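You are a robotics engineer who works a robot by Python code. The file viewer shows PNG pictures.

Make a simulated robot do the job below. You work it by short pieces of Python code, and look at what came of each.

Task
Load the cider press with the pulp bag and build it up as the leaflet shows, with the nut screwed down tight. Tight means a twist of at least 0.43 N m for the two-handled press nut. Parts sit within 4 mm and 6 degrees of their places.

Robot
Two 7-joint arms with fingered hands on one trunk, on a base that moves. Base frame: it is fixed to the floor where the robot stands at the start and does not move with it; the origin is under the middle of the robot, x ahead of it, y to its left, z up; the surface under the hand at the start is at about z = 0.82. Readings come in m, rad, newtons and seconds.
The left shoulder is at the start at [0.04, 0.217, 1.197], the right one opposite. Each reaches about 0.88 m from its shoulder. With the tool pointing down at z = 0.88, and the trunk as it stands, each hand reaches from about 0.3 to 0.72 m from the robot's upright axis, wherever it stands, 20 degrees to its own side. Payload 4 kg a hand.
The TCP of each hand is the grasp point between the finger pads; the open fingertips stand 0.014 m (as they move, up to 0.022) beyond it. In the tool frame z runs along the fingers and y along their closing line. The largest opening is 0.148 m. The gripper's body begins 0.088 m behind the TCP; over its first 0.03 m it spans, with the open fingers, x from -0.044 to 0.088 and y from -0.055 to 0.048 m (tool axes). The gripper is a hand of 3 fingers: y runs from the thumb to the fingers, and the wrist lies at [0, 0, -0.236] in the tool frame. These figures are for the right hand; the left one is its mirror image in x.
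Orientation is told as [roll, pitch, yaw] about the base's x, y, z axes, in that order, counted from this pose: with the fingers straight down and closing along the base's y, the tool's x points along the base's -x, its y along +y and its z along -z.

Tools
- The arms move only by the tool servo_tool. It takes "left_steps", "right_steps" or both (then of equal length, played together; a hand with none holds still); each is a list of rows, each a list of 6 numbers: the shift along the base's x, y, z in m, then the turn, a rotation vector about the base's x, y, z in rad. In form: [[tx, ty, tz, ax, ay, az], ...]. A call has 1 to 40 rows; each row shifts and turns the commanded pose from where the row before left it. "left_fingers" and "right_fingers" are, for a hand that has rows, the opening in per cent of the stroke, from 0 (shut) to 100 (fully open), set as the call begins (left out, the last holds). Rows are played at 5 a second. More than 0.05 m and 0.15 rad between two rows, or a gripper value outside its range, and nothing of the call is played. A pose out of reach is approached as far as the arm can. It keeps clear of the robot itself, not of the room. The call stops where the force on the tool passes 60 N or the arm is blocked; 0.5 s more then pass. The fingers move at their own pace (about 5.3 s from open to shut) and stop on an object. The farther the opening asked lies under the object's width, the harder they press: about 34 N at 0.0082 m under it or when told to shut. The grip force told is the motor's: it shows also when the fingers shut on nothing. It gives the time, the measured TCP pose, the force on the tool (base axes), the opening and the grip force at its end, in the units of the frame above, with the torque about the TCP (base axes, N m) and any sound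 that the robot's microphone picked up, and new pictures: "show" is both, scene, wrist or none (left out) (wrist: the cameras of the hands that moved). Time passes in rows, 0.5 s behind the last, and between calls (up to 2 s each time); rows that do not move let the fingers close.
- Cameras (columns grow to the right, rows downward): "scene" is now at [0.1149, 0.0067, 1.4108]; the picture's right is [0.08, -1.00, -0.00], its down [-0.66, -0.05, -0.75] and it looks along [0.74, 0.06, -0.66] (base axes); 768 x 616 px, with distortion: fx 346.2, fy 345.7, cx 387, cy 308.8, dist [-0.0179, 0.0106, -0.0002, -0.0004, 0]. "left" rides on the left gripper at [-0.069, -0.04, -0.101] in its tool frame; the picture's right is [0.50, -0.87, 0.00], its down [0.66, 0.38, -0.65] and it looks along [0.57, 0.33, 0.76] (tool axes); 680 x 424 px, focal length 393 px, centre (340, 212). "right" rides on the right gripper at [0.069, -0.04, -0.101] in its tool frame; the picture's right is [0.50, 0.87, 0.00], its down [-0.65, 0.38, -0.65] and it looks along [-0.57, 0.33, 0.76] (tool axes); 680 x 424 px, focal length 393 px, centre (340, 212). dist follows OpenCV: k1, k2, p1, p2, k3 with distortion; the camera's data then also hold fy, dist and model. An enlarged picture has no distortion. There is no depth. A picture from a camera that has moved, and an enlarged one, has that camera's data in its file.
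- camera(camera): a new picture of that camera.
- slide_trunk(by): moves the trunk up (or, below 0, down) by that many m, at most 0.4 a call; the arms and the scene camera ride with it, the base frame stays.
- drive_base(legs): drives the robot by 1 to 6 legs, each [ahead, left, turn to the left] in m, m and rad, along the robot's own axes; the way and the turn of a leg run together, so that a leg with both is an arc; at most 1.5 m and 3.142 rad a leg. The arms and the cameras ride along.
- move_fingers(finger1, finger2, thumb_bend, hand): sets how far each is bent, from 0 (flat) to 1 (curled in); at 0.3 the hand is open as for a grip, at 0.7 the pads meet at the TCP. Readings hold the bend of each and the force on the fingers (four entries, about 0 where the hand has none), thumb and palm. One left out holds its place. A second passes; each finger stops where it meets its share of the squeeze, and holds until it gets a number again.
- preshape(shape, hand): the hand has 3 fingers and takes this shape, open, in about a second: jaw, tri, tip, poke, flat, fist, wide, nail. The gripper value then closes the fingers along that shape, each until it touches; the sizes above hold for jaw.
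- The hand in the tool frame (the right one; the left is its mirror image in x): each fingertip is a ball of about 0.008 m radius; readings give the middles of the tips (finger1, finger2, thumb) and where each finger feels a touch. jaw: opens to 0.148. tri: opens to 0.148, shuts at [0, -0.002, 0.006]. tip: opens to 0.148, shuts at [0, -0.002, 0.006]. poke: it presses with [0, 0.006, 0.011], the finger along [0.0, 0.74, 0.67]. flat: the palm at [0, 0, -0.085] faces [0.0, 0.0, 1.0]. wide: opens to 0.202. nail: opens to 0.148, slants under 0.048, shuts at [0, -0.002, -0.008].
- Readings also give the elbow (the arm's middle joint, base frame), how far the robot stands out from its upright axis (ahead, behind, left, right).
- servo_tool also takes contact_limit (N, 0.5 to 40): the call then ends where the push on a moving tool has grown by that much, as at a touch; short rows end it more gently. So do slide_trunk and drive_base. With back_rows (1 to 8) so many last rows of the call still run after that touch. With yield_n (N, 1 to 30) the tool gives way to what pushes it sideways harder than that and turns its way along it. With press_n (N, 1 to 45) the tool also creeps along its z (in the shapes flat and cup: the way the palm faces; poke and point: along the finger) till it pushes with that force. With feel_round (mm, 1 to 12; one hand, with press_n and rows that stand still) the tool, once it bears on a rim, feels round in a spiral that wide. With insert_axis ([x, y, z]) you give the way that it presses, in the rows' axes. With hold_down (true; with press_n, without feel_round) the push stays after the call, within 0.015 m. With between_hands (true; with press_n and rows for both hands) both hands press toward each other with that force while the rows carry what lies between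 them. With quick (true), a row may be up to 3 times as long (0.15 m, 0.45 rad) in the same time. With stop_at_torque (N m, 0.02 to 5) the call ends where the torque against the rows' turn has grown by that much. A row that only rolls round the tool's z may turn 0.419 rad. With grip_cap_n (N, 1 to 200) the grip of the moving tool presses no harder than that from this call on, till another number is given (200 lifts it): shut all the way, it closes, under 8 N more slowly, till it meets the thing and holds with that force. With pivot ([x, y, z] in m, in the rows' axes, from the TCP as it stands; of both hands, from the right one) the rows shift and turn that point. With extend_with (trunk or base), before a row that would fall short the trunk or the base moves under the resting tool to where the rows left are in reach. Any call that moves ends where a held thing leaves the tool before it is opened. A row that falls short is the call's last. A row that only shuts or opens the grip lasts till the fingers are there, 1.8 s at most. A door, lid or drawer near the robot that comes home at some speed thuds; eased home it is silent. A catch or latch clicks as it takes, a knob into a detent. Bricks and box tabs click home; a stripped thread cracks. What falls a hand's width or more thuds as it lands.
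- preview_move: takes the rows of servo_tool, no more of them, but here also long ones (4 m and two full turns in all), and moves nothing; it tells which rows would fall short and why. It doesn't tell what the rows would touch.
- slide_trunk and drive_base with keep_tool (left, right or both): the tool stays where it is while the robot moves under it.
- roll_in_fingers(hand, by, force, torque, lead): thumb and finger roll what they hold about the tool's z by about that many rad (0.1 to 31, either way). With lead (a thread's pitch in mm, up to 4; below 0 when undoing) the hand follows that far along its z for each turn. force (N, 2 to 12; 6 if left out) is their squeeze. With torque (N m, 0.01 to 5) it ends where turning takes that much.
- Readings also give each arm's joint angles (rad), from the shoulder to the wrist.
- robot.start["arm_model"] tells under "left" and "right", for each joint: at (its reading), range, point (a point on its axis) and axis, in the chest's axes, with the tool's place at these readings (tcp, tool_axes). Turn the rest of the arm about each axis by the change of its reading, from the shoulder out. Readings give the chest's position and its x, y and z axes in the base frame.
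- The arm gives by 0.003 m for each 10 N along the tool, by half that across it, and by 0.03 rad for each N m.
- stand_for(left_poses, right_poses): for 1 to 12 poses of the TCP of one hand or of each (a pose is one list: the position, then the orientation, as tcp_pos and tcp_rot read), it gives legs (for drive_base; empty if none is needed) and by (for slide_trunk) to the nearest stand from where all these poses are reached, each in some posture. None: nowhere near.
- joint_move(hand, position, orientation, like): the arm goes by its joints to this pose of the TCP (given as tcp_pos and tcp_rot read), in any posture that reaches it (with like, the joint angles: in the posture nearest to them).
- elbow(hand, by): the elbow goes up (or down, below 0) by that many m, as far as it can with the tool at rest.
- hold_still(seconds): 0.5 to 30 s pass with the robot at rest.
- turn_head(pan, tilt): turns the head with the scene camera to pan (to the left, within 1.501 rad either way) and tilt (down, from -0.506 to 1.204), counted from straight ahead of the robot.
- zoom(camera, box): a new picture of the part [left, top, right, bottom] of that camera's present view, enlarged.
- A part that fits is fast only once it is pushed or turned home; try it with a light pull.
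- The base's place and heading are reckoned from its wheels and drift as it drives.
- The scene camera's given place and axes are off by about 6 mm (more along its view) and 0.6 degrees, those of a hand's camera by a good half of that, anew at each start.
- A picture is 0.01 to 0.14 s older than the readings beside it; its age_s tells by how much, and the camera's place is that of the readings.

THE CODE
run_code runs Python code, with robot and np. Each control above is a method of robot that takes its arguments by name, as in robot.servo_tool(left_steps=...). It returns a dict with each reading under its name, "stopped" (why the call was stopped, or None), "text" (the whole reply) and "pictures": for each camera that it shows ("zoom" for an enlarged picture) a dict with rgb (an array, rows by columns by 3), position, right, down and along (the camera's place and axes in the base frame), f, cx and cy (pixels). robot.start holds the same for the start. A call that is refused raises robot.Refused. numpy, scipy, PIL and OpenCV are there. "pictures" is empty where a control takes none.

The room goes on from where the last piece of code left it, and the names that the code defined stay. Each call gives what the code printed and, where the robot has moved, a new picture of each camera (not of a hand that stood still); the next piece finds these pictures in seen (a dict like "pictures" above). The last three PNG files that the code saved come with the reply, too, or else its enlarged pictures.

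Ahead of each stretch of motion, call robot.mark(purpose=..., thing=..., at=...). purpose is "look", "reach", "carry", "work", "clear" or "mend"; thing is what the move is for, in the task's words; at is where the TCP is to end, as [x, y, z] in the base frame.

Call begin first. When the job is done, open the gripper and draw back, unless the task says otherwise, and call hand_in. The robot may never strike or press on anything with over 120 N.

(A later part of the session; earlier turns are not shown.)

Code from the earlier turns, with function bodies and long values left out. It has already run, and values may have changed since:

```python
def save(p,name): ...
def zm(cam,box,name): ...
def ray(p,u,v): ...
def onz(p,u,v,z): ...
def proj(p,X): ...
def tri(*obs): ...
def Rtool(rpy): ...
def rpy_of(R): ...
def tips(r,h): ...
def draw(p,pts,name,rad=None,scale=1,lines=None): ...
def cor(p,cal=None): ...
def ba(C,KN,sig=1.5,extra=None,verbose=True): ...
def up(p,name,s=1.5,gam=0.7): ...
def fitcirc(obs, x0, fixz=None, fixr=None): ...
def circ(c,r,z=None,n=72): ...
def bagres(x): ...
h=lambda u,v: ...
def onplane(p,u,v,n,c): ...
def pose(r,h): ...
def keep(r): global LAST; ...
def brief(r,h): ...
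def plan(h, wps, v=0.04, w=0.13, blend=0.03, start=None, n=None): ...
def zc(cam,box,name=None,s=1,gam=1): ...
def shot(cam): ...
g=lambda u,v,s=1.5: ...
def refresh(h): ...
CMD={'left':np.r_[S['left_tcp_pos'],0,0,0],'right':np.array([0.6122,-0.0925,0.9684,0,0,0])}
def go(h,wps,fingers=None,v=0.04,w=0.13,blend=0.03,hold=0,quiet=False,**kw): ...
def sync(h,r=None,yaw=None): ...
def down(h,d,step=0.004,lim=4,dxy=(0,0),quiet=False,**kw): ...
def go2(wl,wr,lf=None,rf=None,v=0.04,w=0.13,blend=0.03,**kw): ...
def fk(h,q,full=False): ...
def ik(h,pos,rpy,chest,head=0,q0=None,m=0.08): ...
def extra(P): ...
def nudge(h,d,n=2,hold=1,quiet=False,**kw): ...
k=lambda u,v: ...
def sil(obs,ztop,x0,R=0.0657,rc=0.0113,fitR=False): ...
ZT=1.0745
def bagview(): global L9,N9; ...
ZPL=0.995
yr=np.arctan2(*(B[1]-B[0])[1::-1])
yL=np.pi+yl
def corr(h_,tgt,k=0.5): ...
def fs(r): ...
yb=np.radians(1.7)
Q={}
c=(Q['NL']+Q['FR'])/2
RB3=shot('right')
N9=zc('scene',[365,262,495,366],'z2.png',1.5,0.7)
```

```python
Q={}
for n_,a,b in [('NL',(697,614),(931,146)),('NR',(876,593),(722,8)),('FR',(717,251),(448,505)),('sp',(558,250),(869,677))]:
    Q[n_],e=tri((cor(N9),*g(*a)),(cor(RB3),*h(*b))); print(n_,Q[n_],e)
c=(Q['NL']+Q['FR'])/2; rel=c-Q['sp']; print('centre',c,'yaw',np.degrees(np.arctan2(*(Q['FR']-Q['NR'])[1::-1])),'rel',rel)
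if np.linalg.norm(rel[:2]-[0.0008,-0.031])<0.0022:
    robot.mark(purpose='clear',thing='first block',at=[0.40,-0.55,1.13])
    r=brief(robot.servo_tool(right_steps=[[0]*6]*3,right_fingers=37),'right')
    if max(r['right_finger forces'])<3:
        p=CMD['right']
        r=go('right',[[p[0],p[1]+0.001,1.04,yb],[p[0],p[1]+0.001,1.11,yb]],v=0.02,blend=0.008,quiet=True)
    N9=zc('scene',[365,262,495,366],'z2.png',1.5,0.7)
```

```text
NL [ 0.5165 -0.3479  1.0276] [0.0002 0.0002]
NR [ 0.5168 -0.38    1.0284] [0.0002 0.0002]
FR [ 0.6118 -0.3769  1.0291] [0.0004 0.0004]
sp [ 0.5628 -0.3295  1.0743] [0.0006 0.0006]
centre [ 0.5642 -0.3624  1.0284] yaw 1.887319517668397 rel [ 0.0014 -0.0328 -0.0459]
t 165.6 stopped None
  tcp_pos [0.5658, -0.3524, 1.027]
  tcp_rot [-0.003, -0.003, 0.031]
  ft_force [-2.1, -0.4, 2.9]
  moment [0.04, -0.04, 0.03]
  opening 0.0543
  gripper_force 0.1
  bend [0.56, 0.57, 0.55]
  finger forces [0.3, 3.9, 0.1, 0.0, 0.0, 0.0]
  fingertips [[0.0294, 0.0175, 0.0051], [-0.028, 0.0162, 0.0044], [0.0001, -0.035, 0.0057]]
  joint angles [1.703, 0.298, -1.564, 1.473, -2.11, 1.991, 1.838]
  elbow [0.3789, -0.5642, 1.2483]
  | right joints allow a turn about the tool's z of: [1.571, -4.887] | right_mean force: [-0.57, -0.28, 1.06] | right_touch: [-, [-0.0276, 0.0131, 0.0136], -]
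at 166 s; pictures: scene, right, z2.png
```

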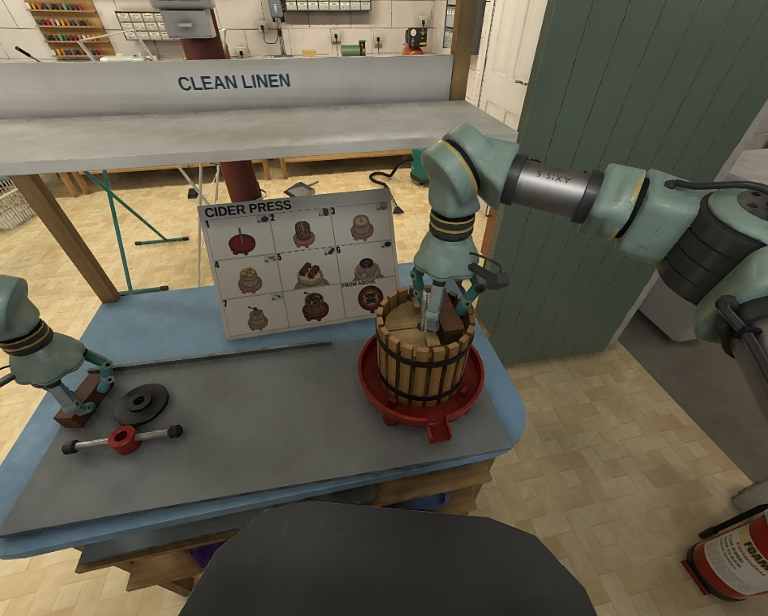

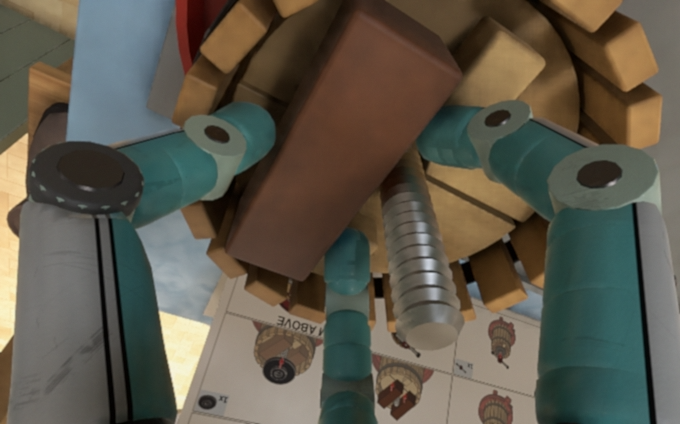

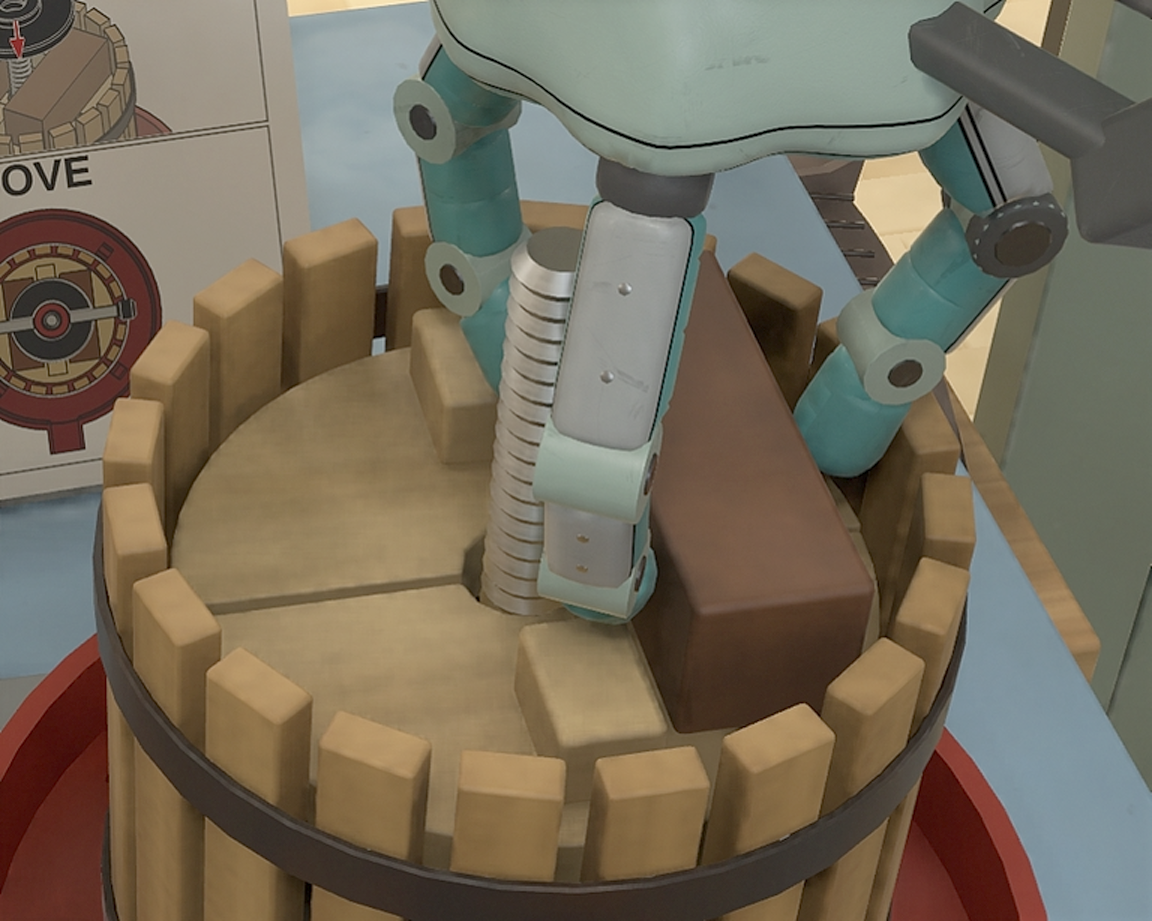

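```python
p=CMD['right'].copy()
r=go('right',[[p[0],p[1]+0.001,1.04,yb],[p[0],p[1]+0.001,1.085,yb]],v=0.02,blend=0.008,quiet=True)
robot.mark(purpose='carry',thing='second block',at=[0.5615,-0.3073,1.024])
ybl=np.pi+yb; q=CMD['left'].copy()
r=go2([[q[0]-0.003,q[1],0.94,yL],[0.57,0.05,1.10,ybl],[0.5615,-0.2,1.13,ybl],[0.5615,-0.304,1.128,ybl],[0.5615,-0.3055,1.092,ybl]],[[p[0],p[1],1.135,yb],[0.51,-0.59,1.17,0.55]],rf=100,v=0.032,blend=0.015)
LB3=shot('left'); up(LB3,'z1.png',2,0.8); print(refresh('left'))
N9=zc('scene',[345,235,490,365],'z2.png',1.5,0.7)
```

```text
t 173.7 stopped None
  tcp_pos [0.5626, -0.3031, 1.0918]
  tcp_rot [-0.007, 0.005, -3.114]
  ft_force [-0.1, -0.3, -0.4]
  moment [-0.02, 0.03, 0.0]
  opening 0.0439
  gripper_force 8.4
  bend [0.62, 0.62, 0.57]
  finger forces [3.9, 3.8, 0.0, 0.0, 7.8, 0.0]
  fingertips [[-0.0191, 0.015, 0.0046], [0.0184, 0.0158, 0.0034], [-0.0004, -0.0307, 0.006]]
  joint angles [1.77, 0.164, -1.443, 1.386, -2.194, 2.203, 2.29]
  elbow [0.4978, -0.0374, 1.2721]
  | left joints allow a turn about the tool's z of: [5.411, -1.047] | right joints allow a turn about the tool's z of: [2.618, -3.665] | left_touch: [[-0.0191, 0.0087, 0.0042], [0.0188, 0.0091, 0.004], [-0.0005, -0.0245, 0.0058]]
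t 173.7 stopped None
  tcp_pos [0.511, -0.5885, 1.1687]
  tcp_rot [0.004, 0.004, 0.546]
  ft_force [-1.5, 0.2, 0.2]
  moment [-0.01, 0.02, -0.02]
  opening 0.1475
  gripper_force 0.0
  bend [0.3, 0.3, 0.3]
  finger forces [0.0, 0.0, 0.0, 0.0, 0.0, 0.0]
  fingertips [[0.0712, 0.0413, 0.006], [-0.0704, 0.0411, 0.0057], [-0.0005, -0.0819, 0.0059]]
  joint angles [2.122, 0.714, -1.826, 1.398, -1.958, 2.192, 0.698]
  elbow [0.2484, -0.6772, 1.3464]
  | left joints allow a turn about the tool's z of: [5.411, -1.047] | right joints allow a turn about the tool's z of: [2.618, -3.665]
[ 0.563  -0.3027  1.0909]
at 174 s; pictures: scene, right, left, z1.png, z2.png
```

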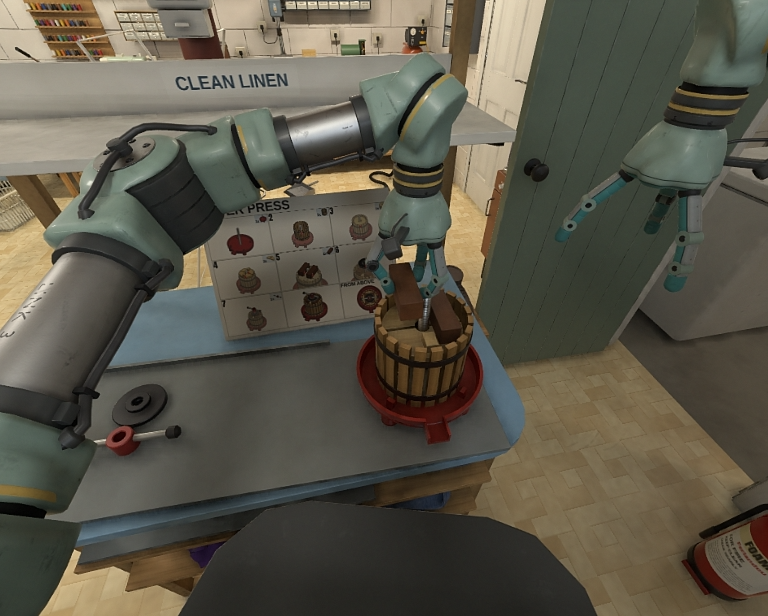

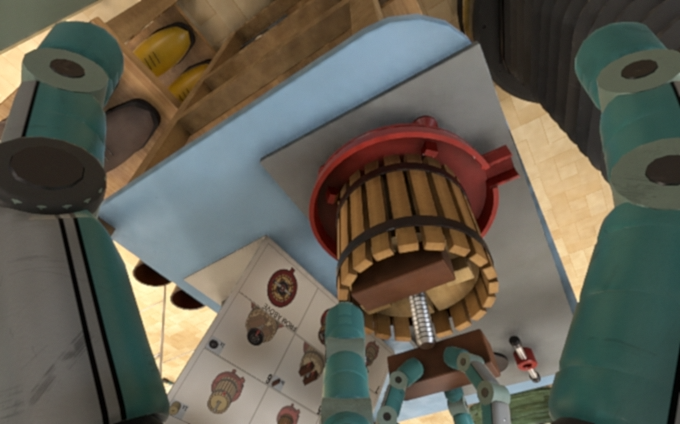

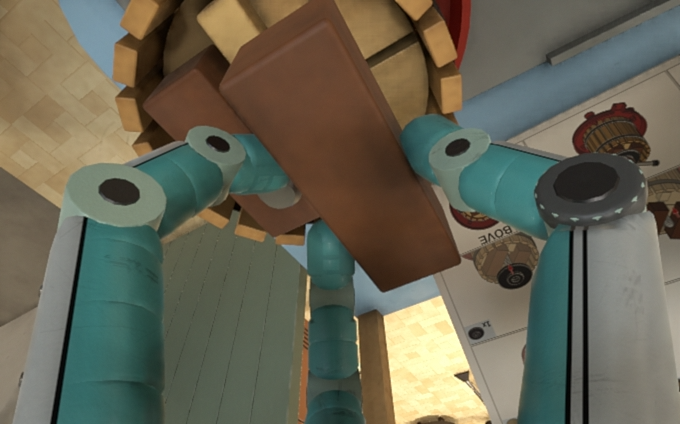

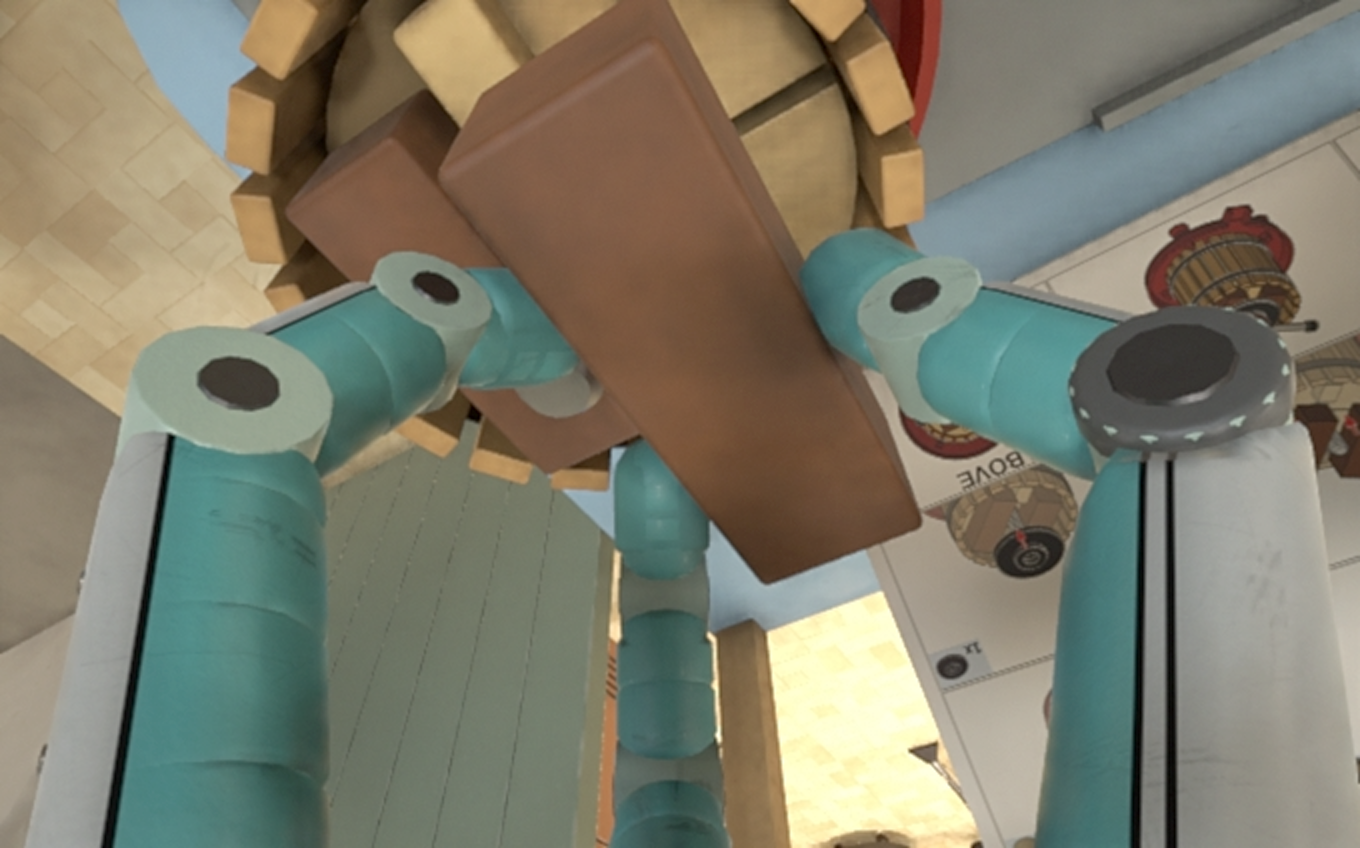

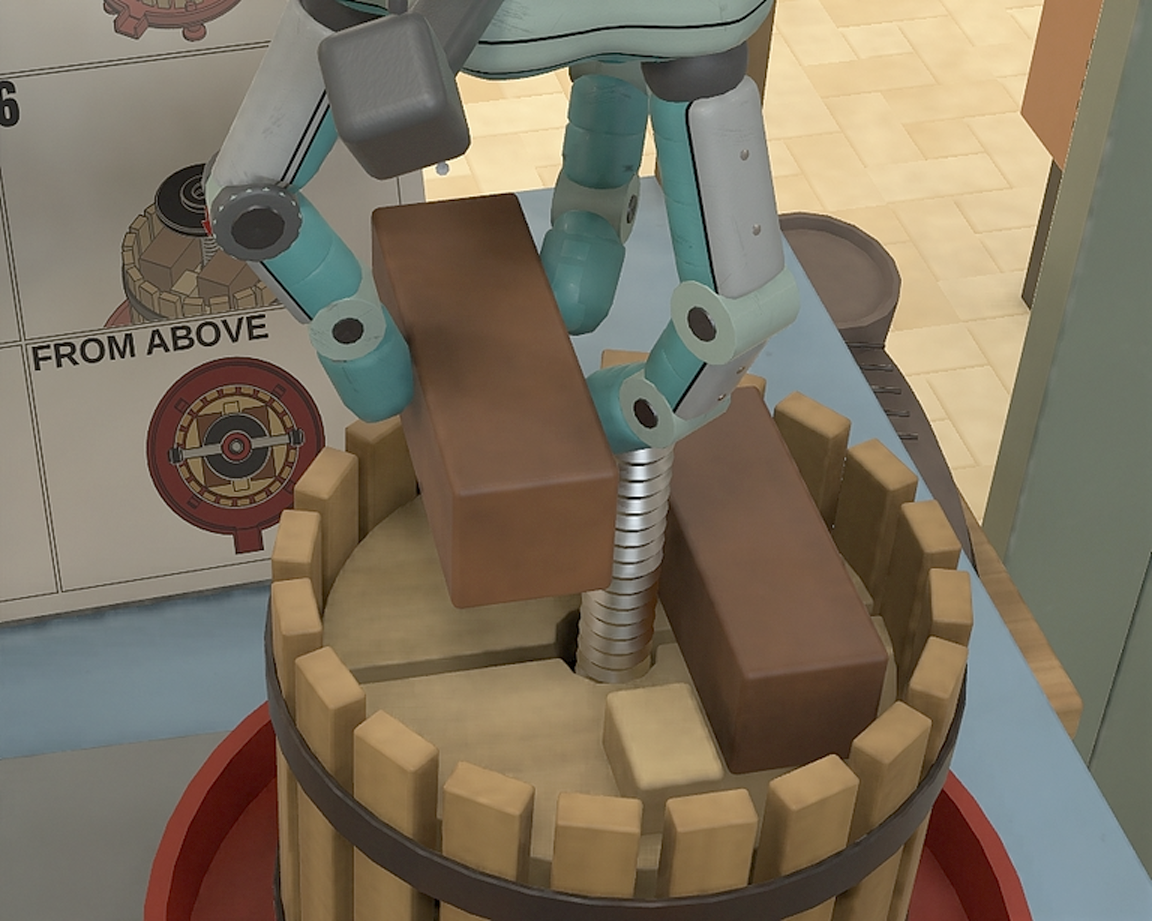

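```python
Q={}
for n_,a,b in [('NL',(452,493),(657,32)),('NR',(618,474),(437,177)),('FR',(518,192),(767,586)),('FL',(371,210),(923,526)),('b1NR',(886,655),(285,210)),('b1FR',(756,387),(549,475)),('b1NL',(738,677),(389,134))]:
    Q[n_],e=tri((cor(N9),*g(*a)),(cor(LB3),*h(*b))); print(n_,Q[n_],e)
c2=np.mean([Q[k_] for k_ in ('NL','NR','FR','FL')],0); ax=Q['FR']+Q['FL']-Q['NL']-Q['NR']; print('block2',c2,np.degrees(np.arctan2(ax[1],ax[0])))
print('block1',(Q['b1NL']+Q['b1FR'])/2,np.degrees(np.arctan2(*(Q['b1FR']-Q['b1NR'])[1::-1])))
print('spindle L',onz(cor(LB3),*h(559,390),ZT))
print('seam S near',[onz(cor(N9),*g(*uv),ZPL) for uv in [(366,683),(563,659),(658,644)]])
print('seam S far',[onz(cor(N9),*g(*uv),ZPL) for uv in [(352,670),(558,644),(880,616)]])
print('seam L near',[onz(cor(LB3),*h(*uv),ZPL) for uv in [(826,63),(730,120)]],'far',[onz(cor(LB3),*h(*uv),ZPL) for uv in [(838,81),(740,135)]])
print('spindle at plate',fitcirc([(N9,[g(*q_) for q_ in [(576,655),(585,675),(612,684),(640,676),(651,655)]])],[.563,-.33,ZPL,.009],fixz=ZPL,fixr=.009))
NZ=zc('scene',[380,300,470,360],'z1.png',1.6,0.7)
RZ3=zc('right',[340,230,520,370],'z2.png',2,0.7)
```

```text
NL [ 0.5121 -0.2786  1.0956] [0.0013 0.0013]
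NR [ 0.5146 -0.3129  1.0936] [0.0012 0.0012]
FR [ 0.6331 -0.3161  1.0793] [0.0008 0.0008]
FL [ 0.6001 -0.2754  1.1028] [0.0011 0.0011]
b1NR [ 0.5197 -0.3795  1.0273] [0.0011 0.0011]
b1FR [ 0.6212 -0.3776  1.0223] [0.0006 0.0006]
b1NL [ 0.5172 -0.3456  1.0287] [0.0002 0.0002]
block2 [ 0.565  -0.2957  1.0928] -0.018255850337204584
block1 [ 0.5692 -0.3616  1.0255] 1.06479080124689
spindle L [ 0.5632 -0.3279  1.0745]
seam S near [array([ 0.5589, -0.2694,  0.995 ]), array([ 0.5601, -0.3173,  0.995 ]), array([ 0.5619, -0.341 ,  0.995 ])]
seam S far [array([ 0.5636, -0.2667,  0.995 ]), array([ 0.5653, -0.3171,  0.995 ]), array([ 0.5637, -0.3969,  0.995 ])]
seam L near [array([ 0.559 , -0.2588,  0.995 ]), array([ 0.5602, -0.2849,  0.995 ])] far [array([ 0.5643, -0.2577,  0.995 ]), array([ 0.5648, -0.2843,  0.995 ])]
spindle at plate (array([ 0.5591, -0.3293,  0.995 ,  0.009 ]), np.float64(0.00021927058545713558))
at 174 s; pictures: z1.png, z2.png
```

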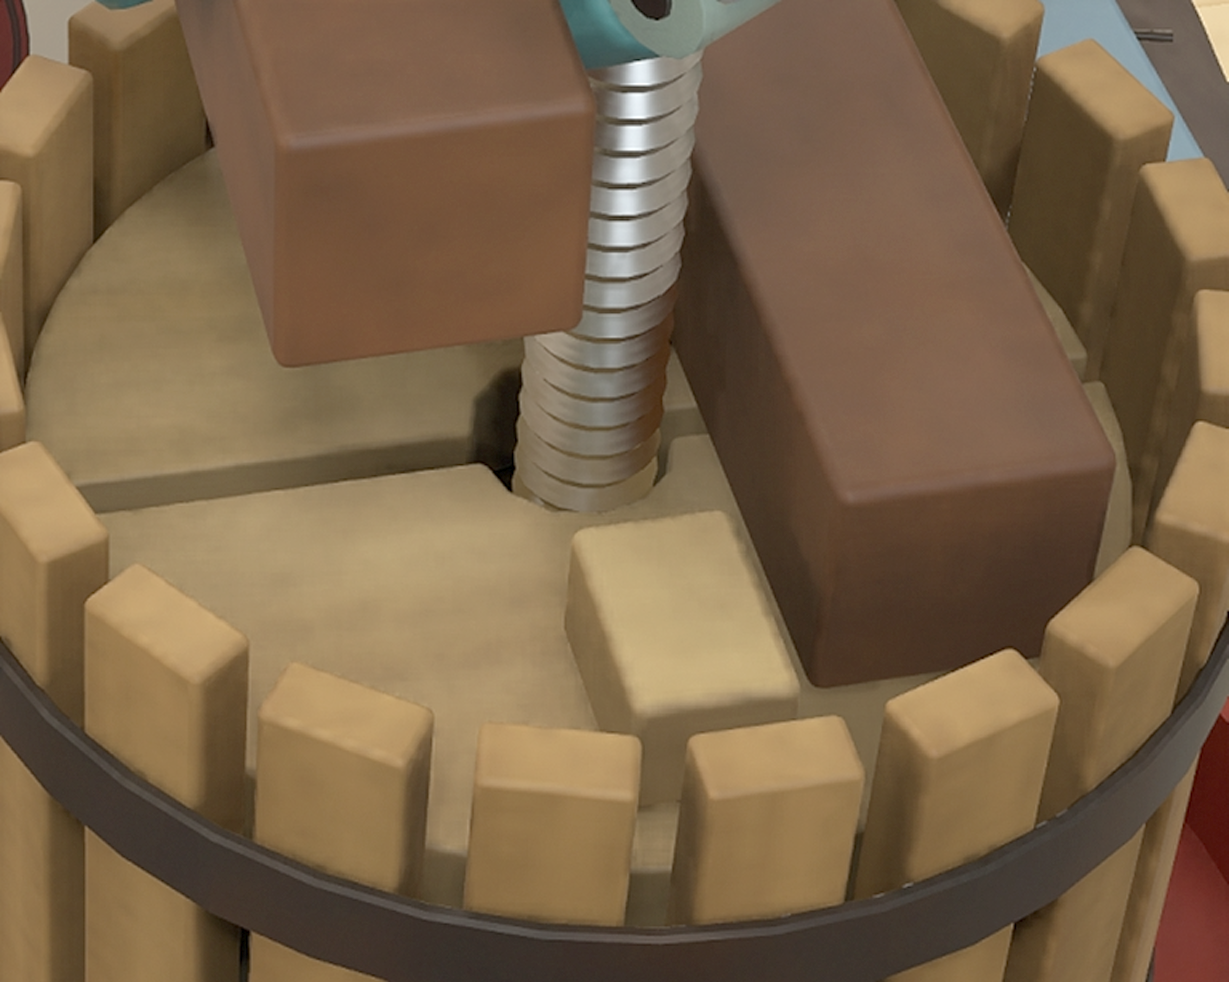

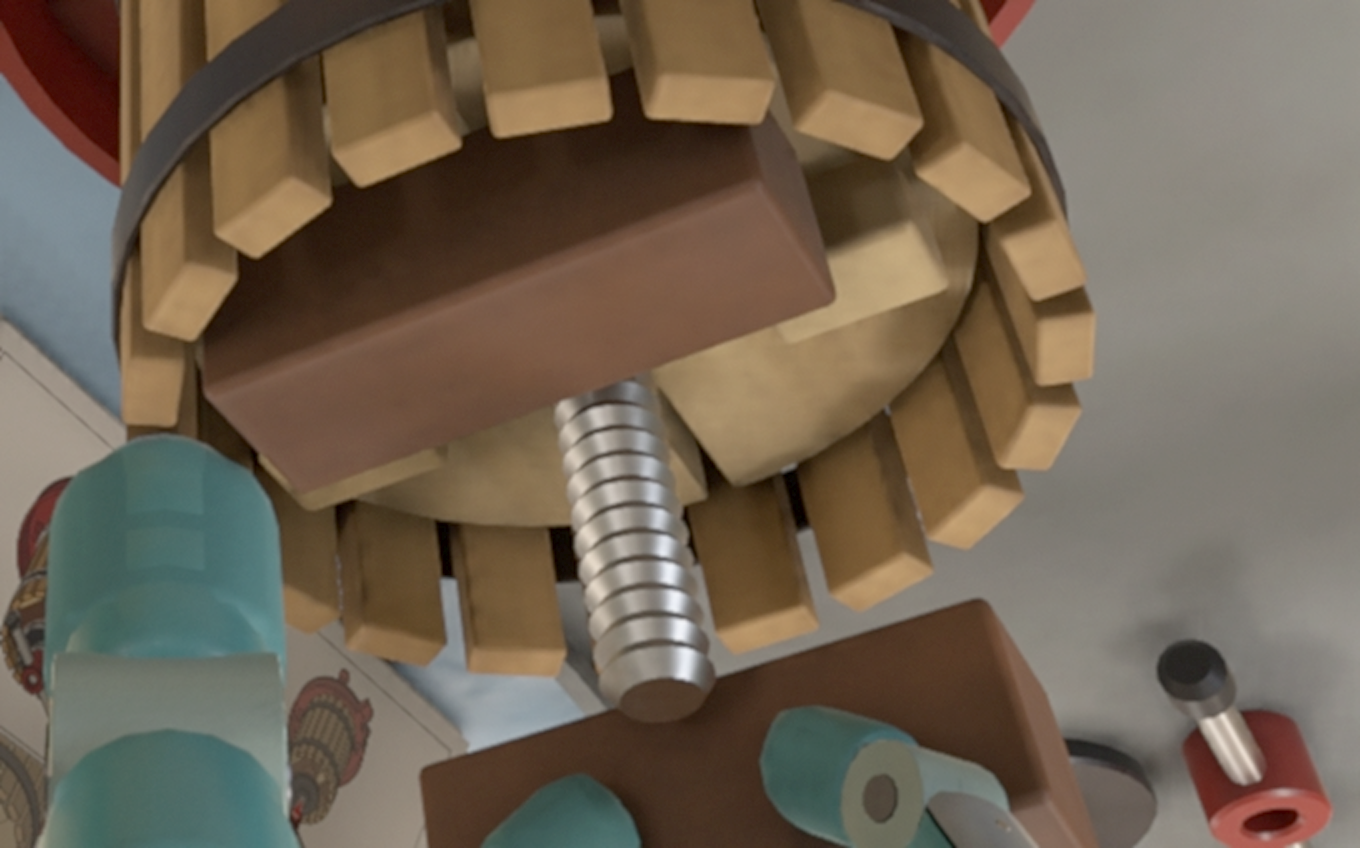

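```python
Q={}
for n_,a,b in [('NR',(618,474),(1017,803)),('NRb',(610,590),(985,598)),('b1NR',(886,655),(765,178)),('b1FR',(756,387),(203,392)),('b1NL',(738,677),(836,299))]:
    Q[n_],e=tri((cor(N9),*g(*a)),(cor(RZ3),*h(*b))); print(n_,Q[n_],e)
print('spindle R',onz(cor(RZ3),*h(660,700),ZT),tri((cor(LB3),*h(559,390)),(cor(RZ3),*h(660,700))))
print('block1',(Q['b1NL']+Q['b1FR'])/2)
for zt in (1.0935,1.095):
    A=np.array([onz(cor(N9),*g(*uv),zt) for uv in [(452,493),(618,474),(518,192),(371,210)]]); ax=A[2]+A[3]-A[0]-A[1]; print('S',A.mean(0),np.degrees(np.arctan2(ax[1],ax[0])),np.linalg.norm(ax)/2)
    A=np.array([onz(cor(LB3),*h(*uv),zt) for uv in [(657,32),(437,177),(767,586),(923,526)]]); ax=A[2]+A[3]-A[0]-A[1]; print('L',A.mean(0),np.degrees(np.arctan2(ax[1],ax[0])),np.linalg.norm(ax)/2)
    print('R',(onz(cor(RZ3),*h(985,598),zt-.032)+onz(cor(RZ3),*h(419,769),zt-.032))/2)
```

```text
NR [ 0.517  -0.3135  1.0951] [0.0023 0.0023]
NRb [ 0.5137 -0.3137  1.0642] [0.0008 0.0008]
b1NR [ 0.519  -0.3798  1.029 ] [0. 0.]
b1FR [ 0.6158 -0.3755  1.0286] [0.0009 0.0009]
b1NL [ 0.5185 -0.3462  1.0277] [0.0002 0.0002]
spindle R [ 0.5639 -0.3266  1.0745] (array([ 0.5633, -0.3277,  1.075 ]), array([0.0003, 0.0003]))
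block1 [ 0.5672 -0.3608  1.0282]
S [ 0.5641 -0.2962  1.0935] 1.1453751595496555 0.09827286803713052
L [ 0.5634 -0.2935  1.0935] 1.322362540441247 0.09987570569551699
R [ 0.5641 -0.3061  1.0615]
S [ 0.5622 -0.2959  1.095 ] 1.1453751595496646 0.097815842255168
L [ 0.5623 -0.293   1.095 ] 1.3223625404412493 0.09837873515516049
R [ 0.5635 -0.3086  1.063 ]
at 174 s; pictures: none, as the robot has not moved
```

```python
r=down('left',0.0645,step=0.005,lim=2.5,dxy=(0.0005,-0.002))
LB3=shot('left'); up(LB3,'z1.png',2,0.8); print(refresh('left'))
N9=zc('scene',[355,262,485,366],'z2.png',1.5,0.7)
RZ3=zc('right',[340,230,520,370],'z3.png',2,0.7)
```

```text
t 177.7 stopped None
  tcp_pos [0.5617, -0.306, 1.0272]
  tcp_rot [-0.007, 0.005, -3.114]
  ft_force [0.2, -0.1, -1.6]
  moment [0.0, -0.03, -0.03]
  opening 0.0439
  gripper_force 8.2
  bend [0.62, 0.62, 0.57]
  finger forces [3.9, 3.9, 0.0, 0.1, 7.7, 0.0]
  fingertips [[-0.0191, 0.015, 0.0046], [0.0184, 0.0158, 0.0034], [-0.0004, -0.0307, 0.006]]
  joint angles [1.644, 0.176, -1.457, 1.449, -2.25, 2.114, 2.377]
  elbow [0.5033, -0.0321, 1.2282]
  | left joints allow a turn about the tool's z of: [5.411, -0.873] | left_touch: [[-0.0192, 0.0085, 0.0036], [0.019, 0.0091, 0.0038], [-0.0001, -0.0249, 0.0054]]
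[ 0.5609 -0.3066  1.027 ]
at 178 s; pictures: scene, left, z1.png, z2.png, z3.png
```

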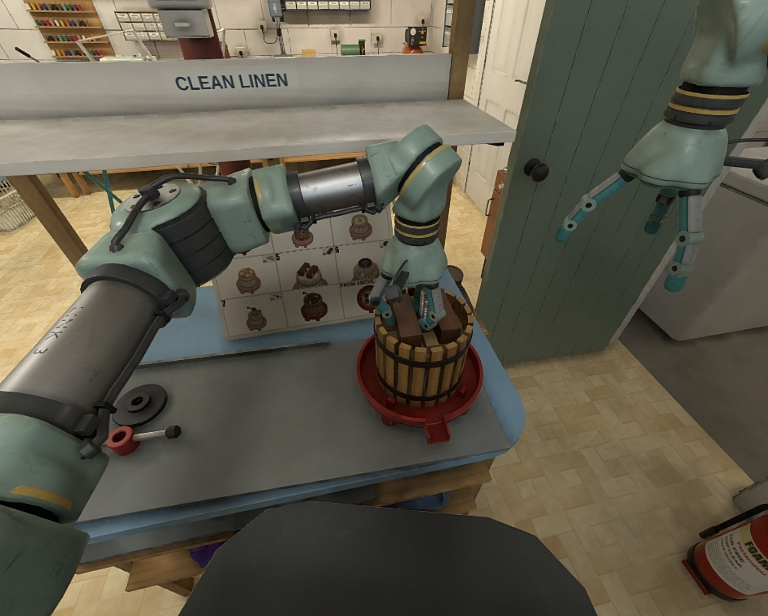

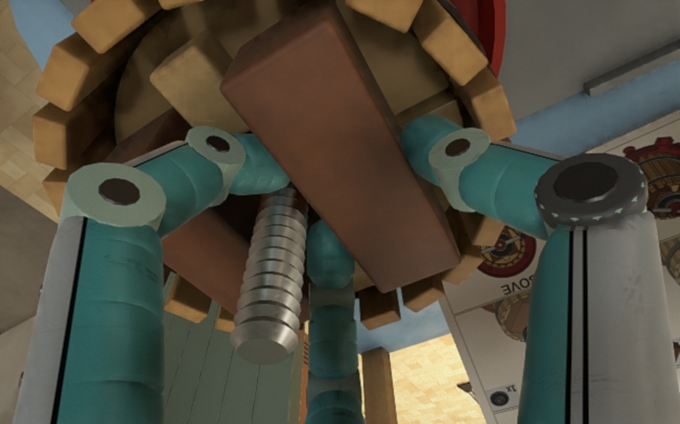

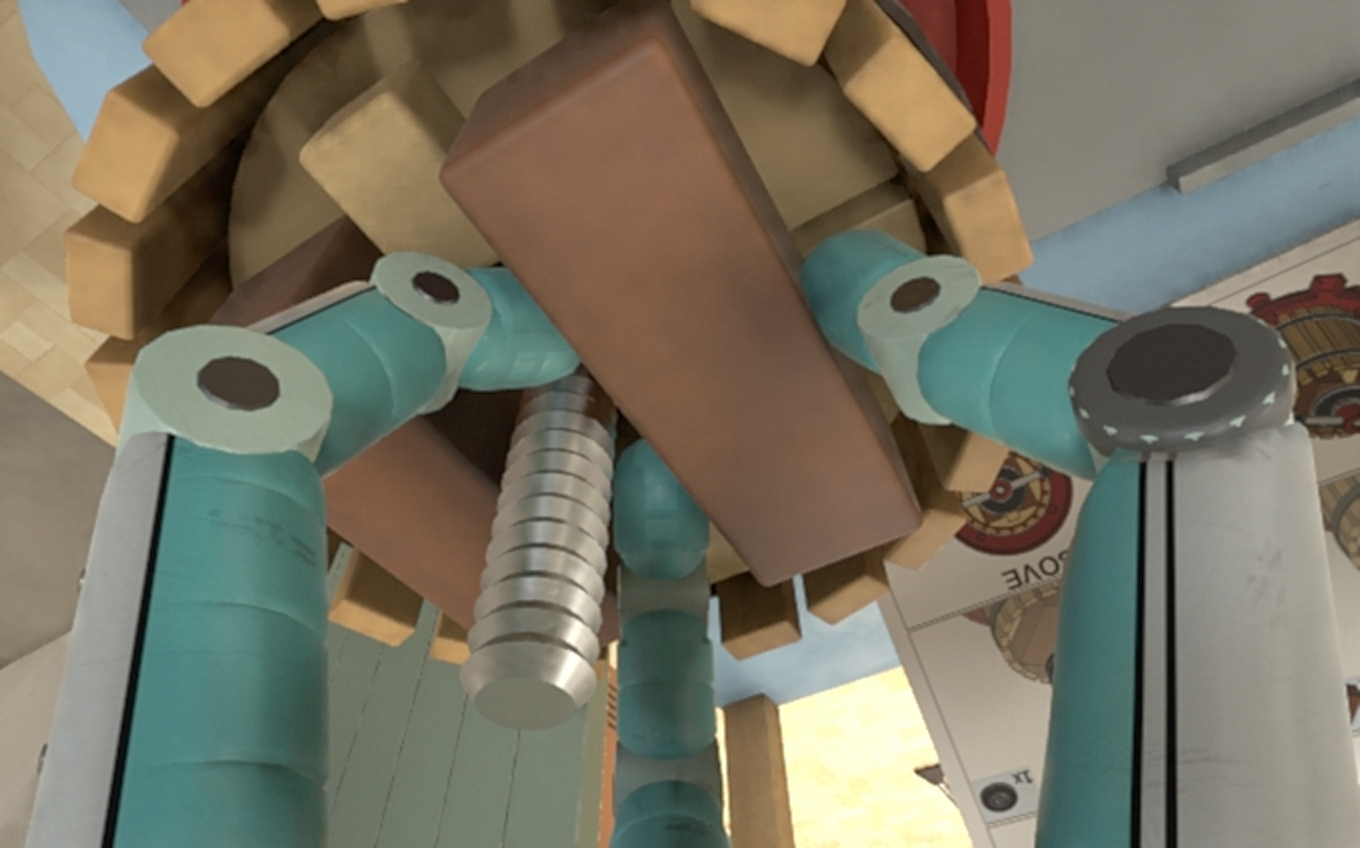

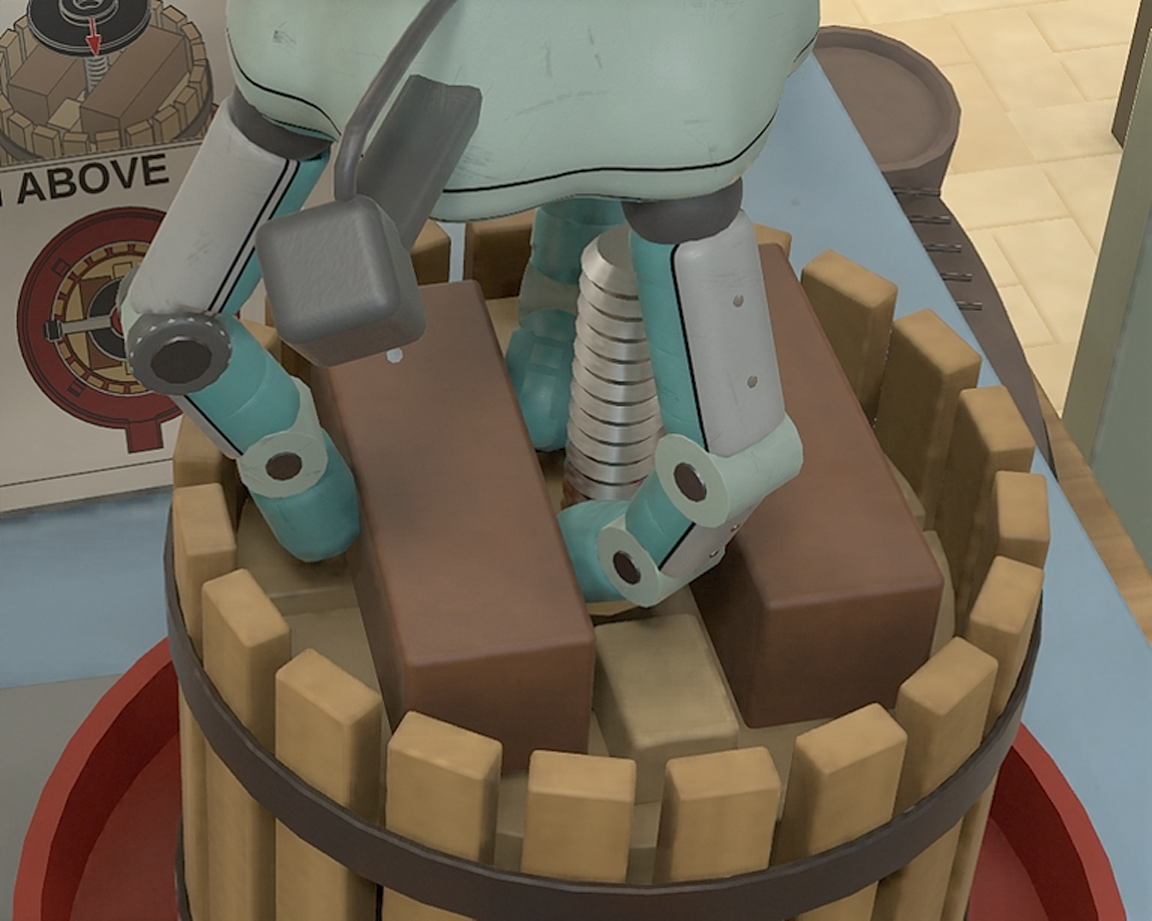

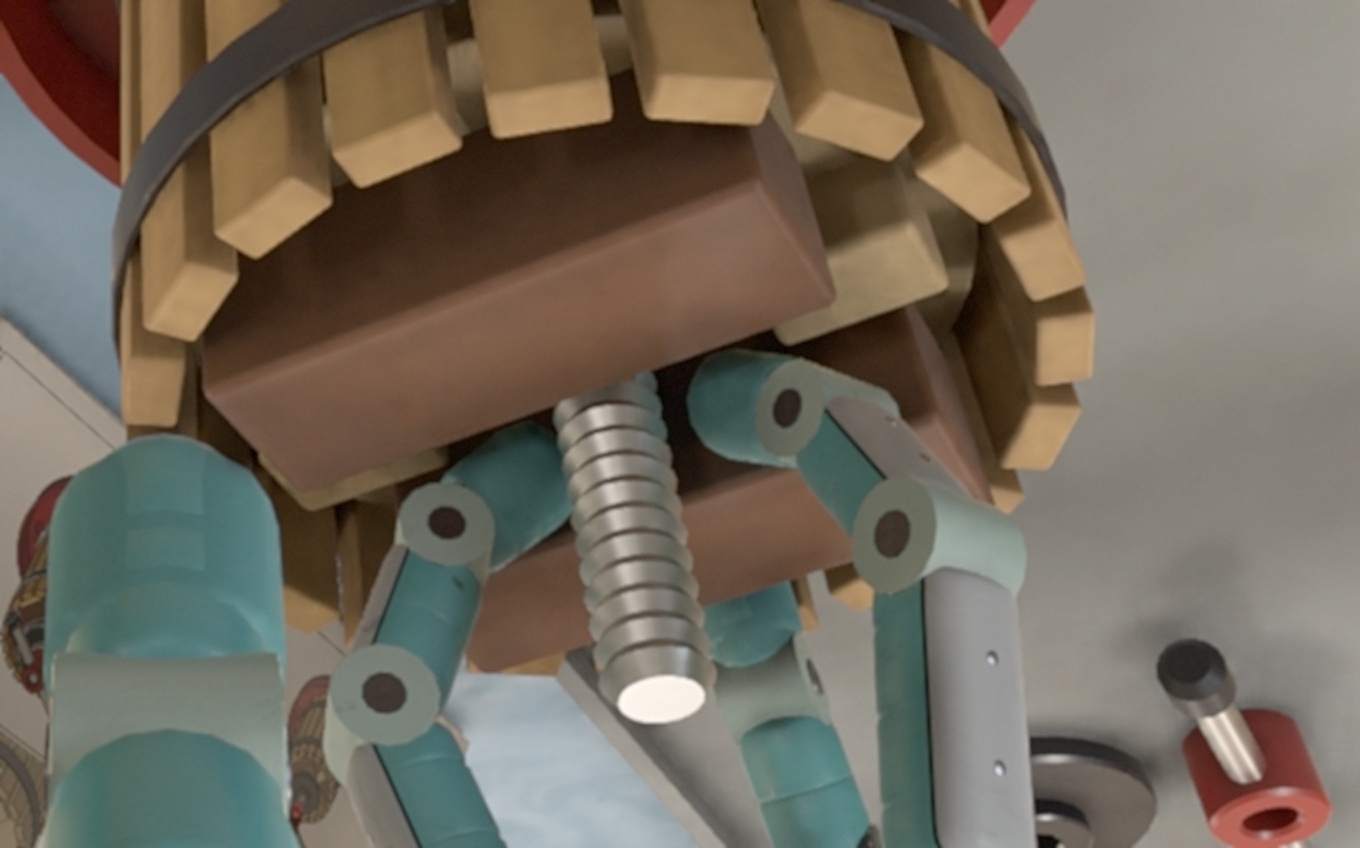

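```python
print('NR',*tri((cor(N9),*g(595,644)),(cor(RZ3),*h(936,412))))
zt=1.0305
A=np.array([onz(cor(N9),*g(*uv),zt) for uv in [(406,666),(595,644),(476,279)]]); print('S',A,(A[0]+A[2])/2)
A=np.array([onz(cor(LB3),*h(*uv),zt) for uv in [(657,32),(437,177),(767,587),(923,526)]]); print('L',A.mean(0))
print('spindle',*tri((cor(LB3),*h(524,703)),(cor(RZ3),*h(661,699))),onz(cor(LB3),*h(524,703),ZT),onz(cor(N9),*g(628,248),ZT))
A=np.array([onz(cor(N9),*g(*uv),1.0283) for uv in [(767,606),(944,584),(781,244)]]); print('b1',(A[0]+A[2])/2)
```

```text
NR [ 0.512  -0.3154  1.0307] [0.001 0.001]
S [[ 0.5104 -0.2825  1.0305]
 [ 0.5109 -0.3156  1.0305]
 [ 0.61   -0.3133  1.0305]] [ 0.5602 -0.2979  1.0305]
L [ 0.5606 -0.297   1.0305]
spindle [ 0.5627 -0.3296  1.0759] [0.0003 0.0003] [ 0.5641 -0.331   1.0745] [ 0.5632 -0.3299  1.0745]
b1 [ 0.5661 -0.362   1.0283]
at 178 s; pictures: none, as the robot has not moved
```

```python
r=nudge('left',[0.0016,-0.001,0],n=2,hold=0,quiet=True); print(r['left_tcp_pos'],r['left_finger forces'],r['left_ft_force'])
robot.mark(purpose='clear',thing='second block',at=[0.563,-0.308,1.12])
r=brief(robot.servo_tool(left_steps=[[0]*6]*2,left_fingers=36),'left')
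p=CMD['left'].copy()
r=go('left',[[p[0],p[1]-0.0005,1.045,ybl],[p[0],p[1]-0.0005,1.115,ybl]],v=0.02,blend=0.008)
LB3=shot('left'); up(LB3,'z1.png',2,0.8); print(refresh('left'))
N9=zc('scene',[365,275,485,371],'z2.png',1.5,0.7)
RZ3=zc('right',[340,230,520,370],'z3.png',2,0.7)
```

```text
[0.5623, -0.3074, 1.0259] [4.0, 4.0, 0.1, 0.0, 7.9, 0.0] [0.4, -0.8, -1.4]
t 179.8 stopped None
  tcp_pos [0.5633, -0.3074, 1.0259]
  tcp_rot [-0.007, 0.005, -3.114]
  ft_force [0.3, -0.3, 1.9]
  moment [-0.02, 0.0, 0.05]
  opening 0.052
  gripper_force 0.1
  bend [0.57, 0.56, 0.56]
  finger forces [1.2, 0.4, 0.0, 0.1, 0.0, 0.1]
  fingertips [[-0.0277, 0.0173, 0.0059], [0.0288, 0.0168, 0.006], [0.0005, -0.0342, 0.0059]]
  joint angles [1.644, 0.173, -1.459, 1.438, -2.25, 2.112, 2.37]
  elbow [0.5035, -0.0314, 1.2264]
  | left joints allow a turn about the tool's z of: [5.411, -0.873] | left_mean force: [0.25, -0.1, -0.42] | left_touch: [[-0.0311, 0.0141, 0.0128], [0.0329, 0.0133, 0.0145], -]
t 181.6 stopped None
  tcp_pos [0.5628, -0.3071, 1.1134]
  tcp_rot [-0.007, 0.005, -3.114]
  ft_force [0.4, -0.2, 0.6]
  moment [-0.01, -0.01, 0.01]
  opening 0.0528
  gripper_force 0.0
  bend [0.56, 0.56, 0.56]
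  finger forces [0.0, 0.0, 0.0, 0.0, 0.1, 0.0]
  fingertips [[-0.0305, 0.0172, 0.0062], [0.0291, 0.0171, 0.0067], [0.0005, -0.0342, 0.0059]]
  joint angles [1.822, 0.145, -1.457, 1.335, -2.159, 2.22, 2.257]
  elbow [0.4924, -0.0392, 1.2906]
  | left joints allow a turn about the tool's z of: [5.236, -1.047]
  cmd [ 0.5636 -0.309   1.115   0.      0.      3.1713]
[ 0.5627 -0.3078  1.1138]
at 182 s; pictures: scene, left, z1.png, z2.png, z3.png
```

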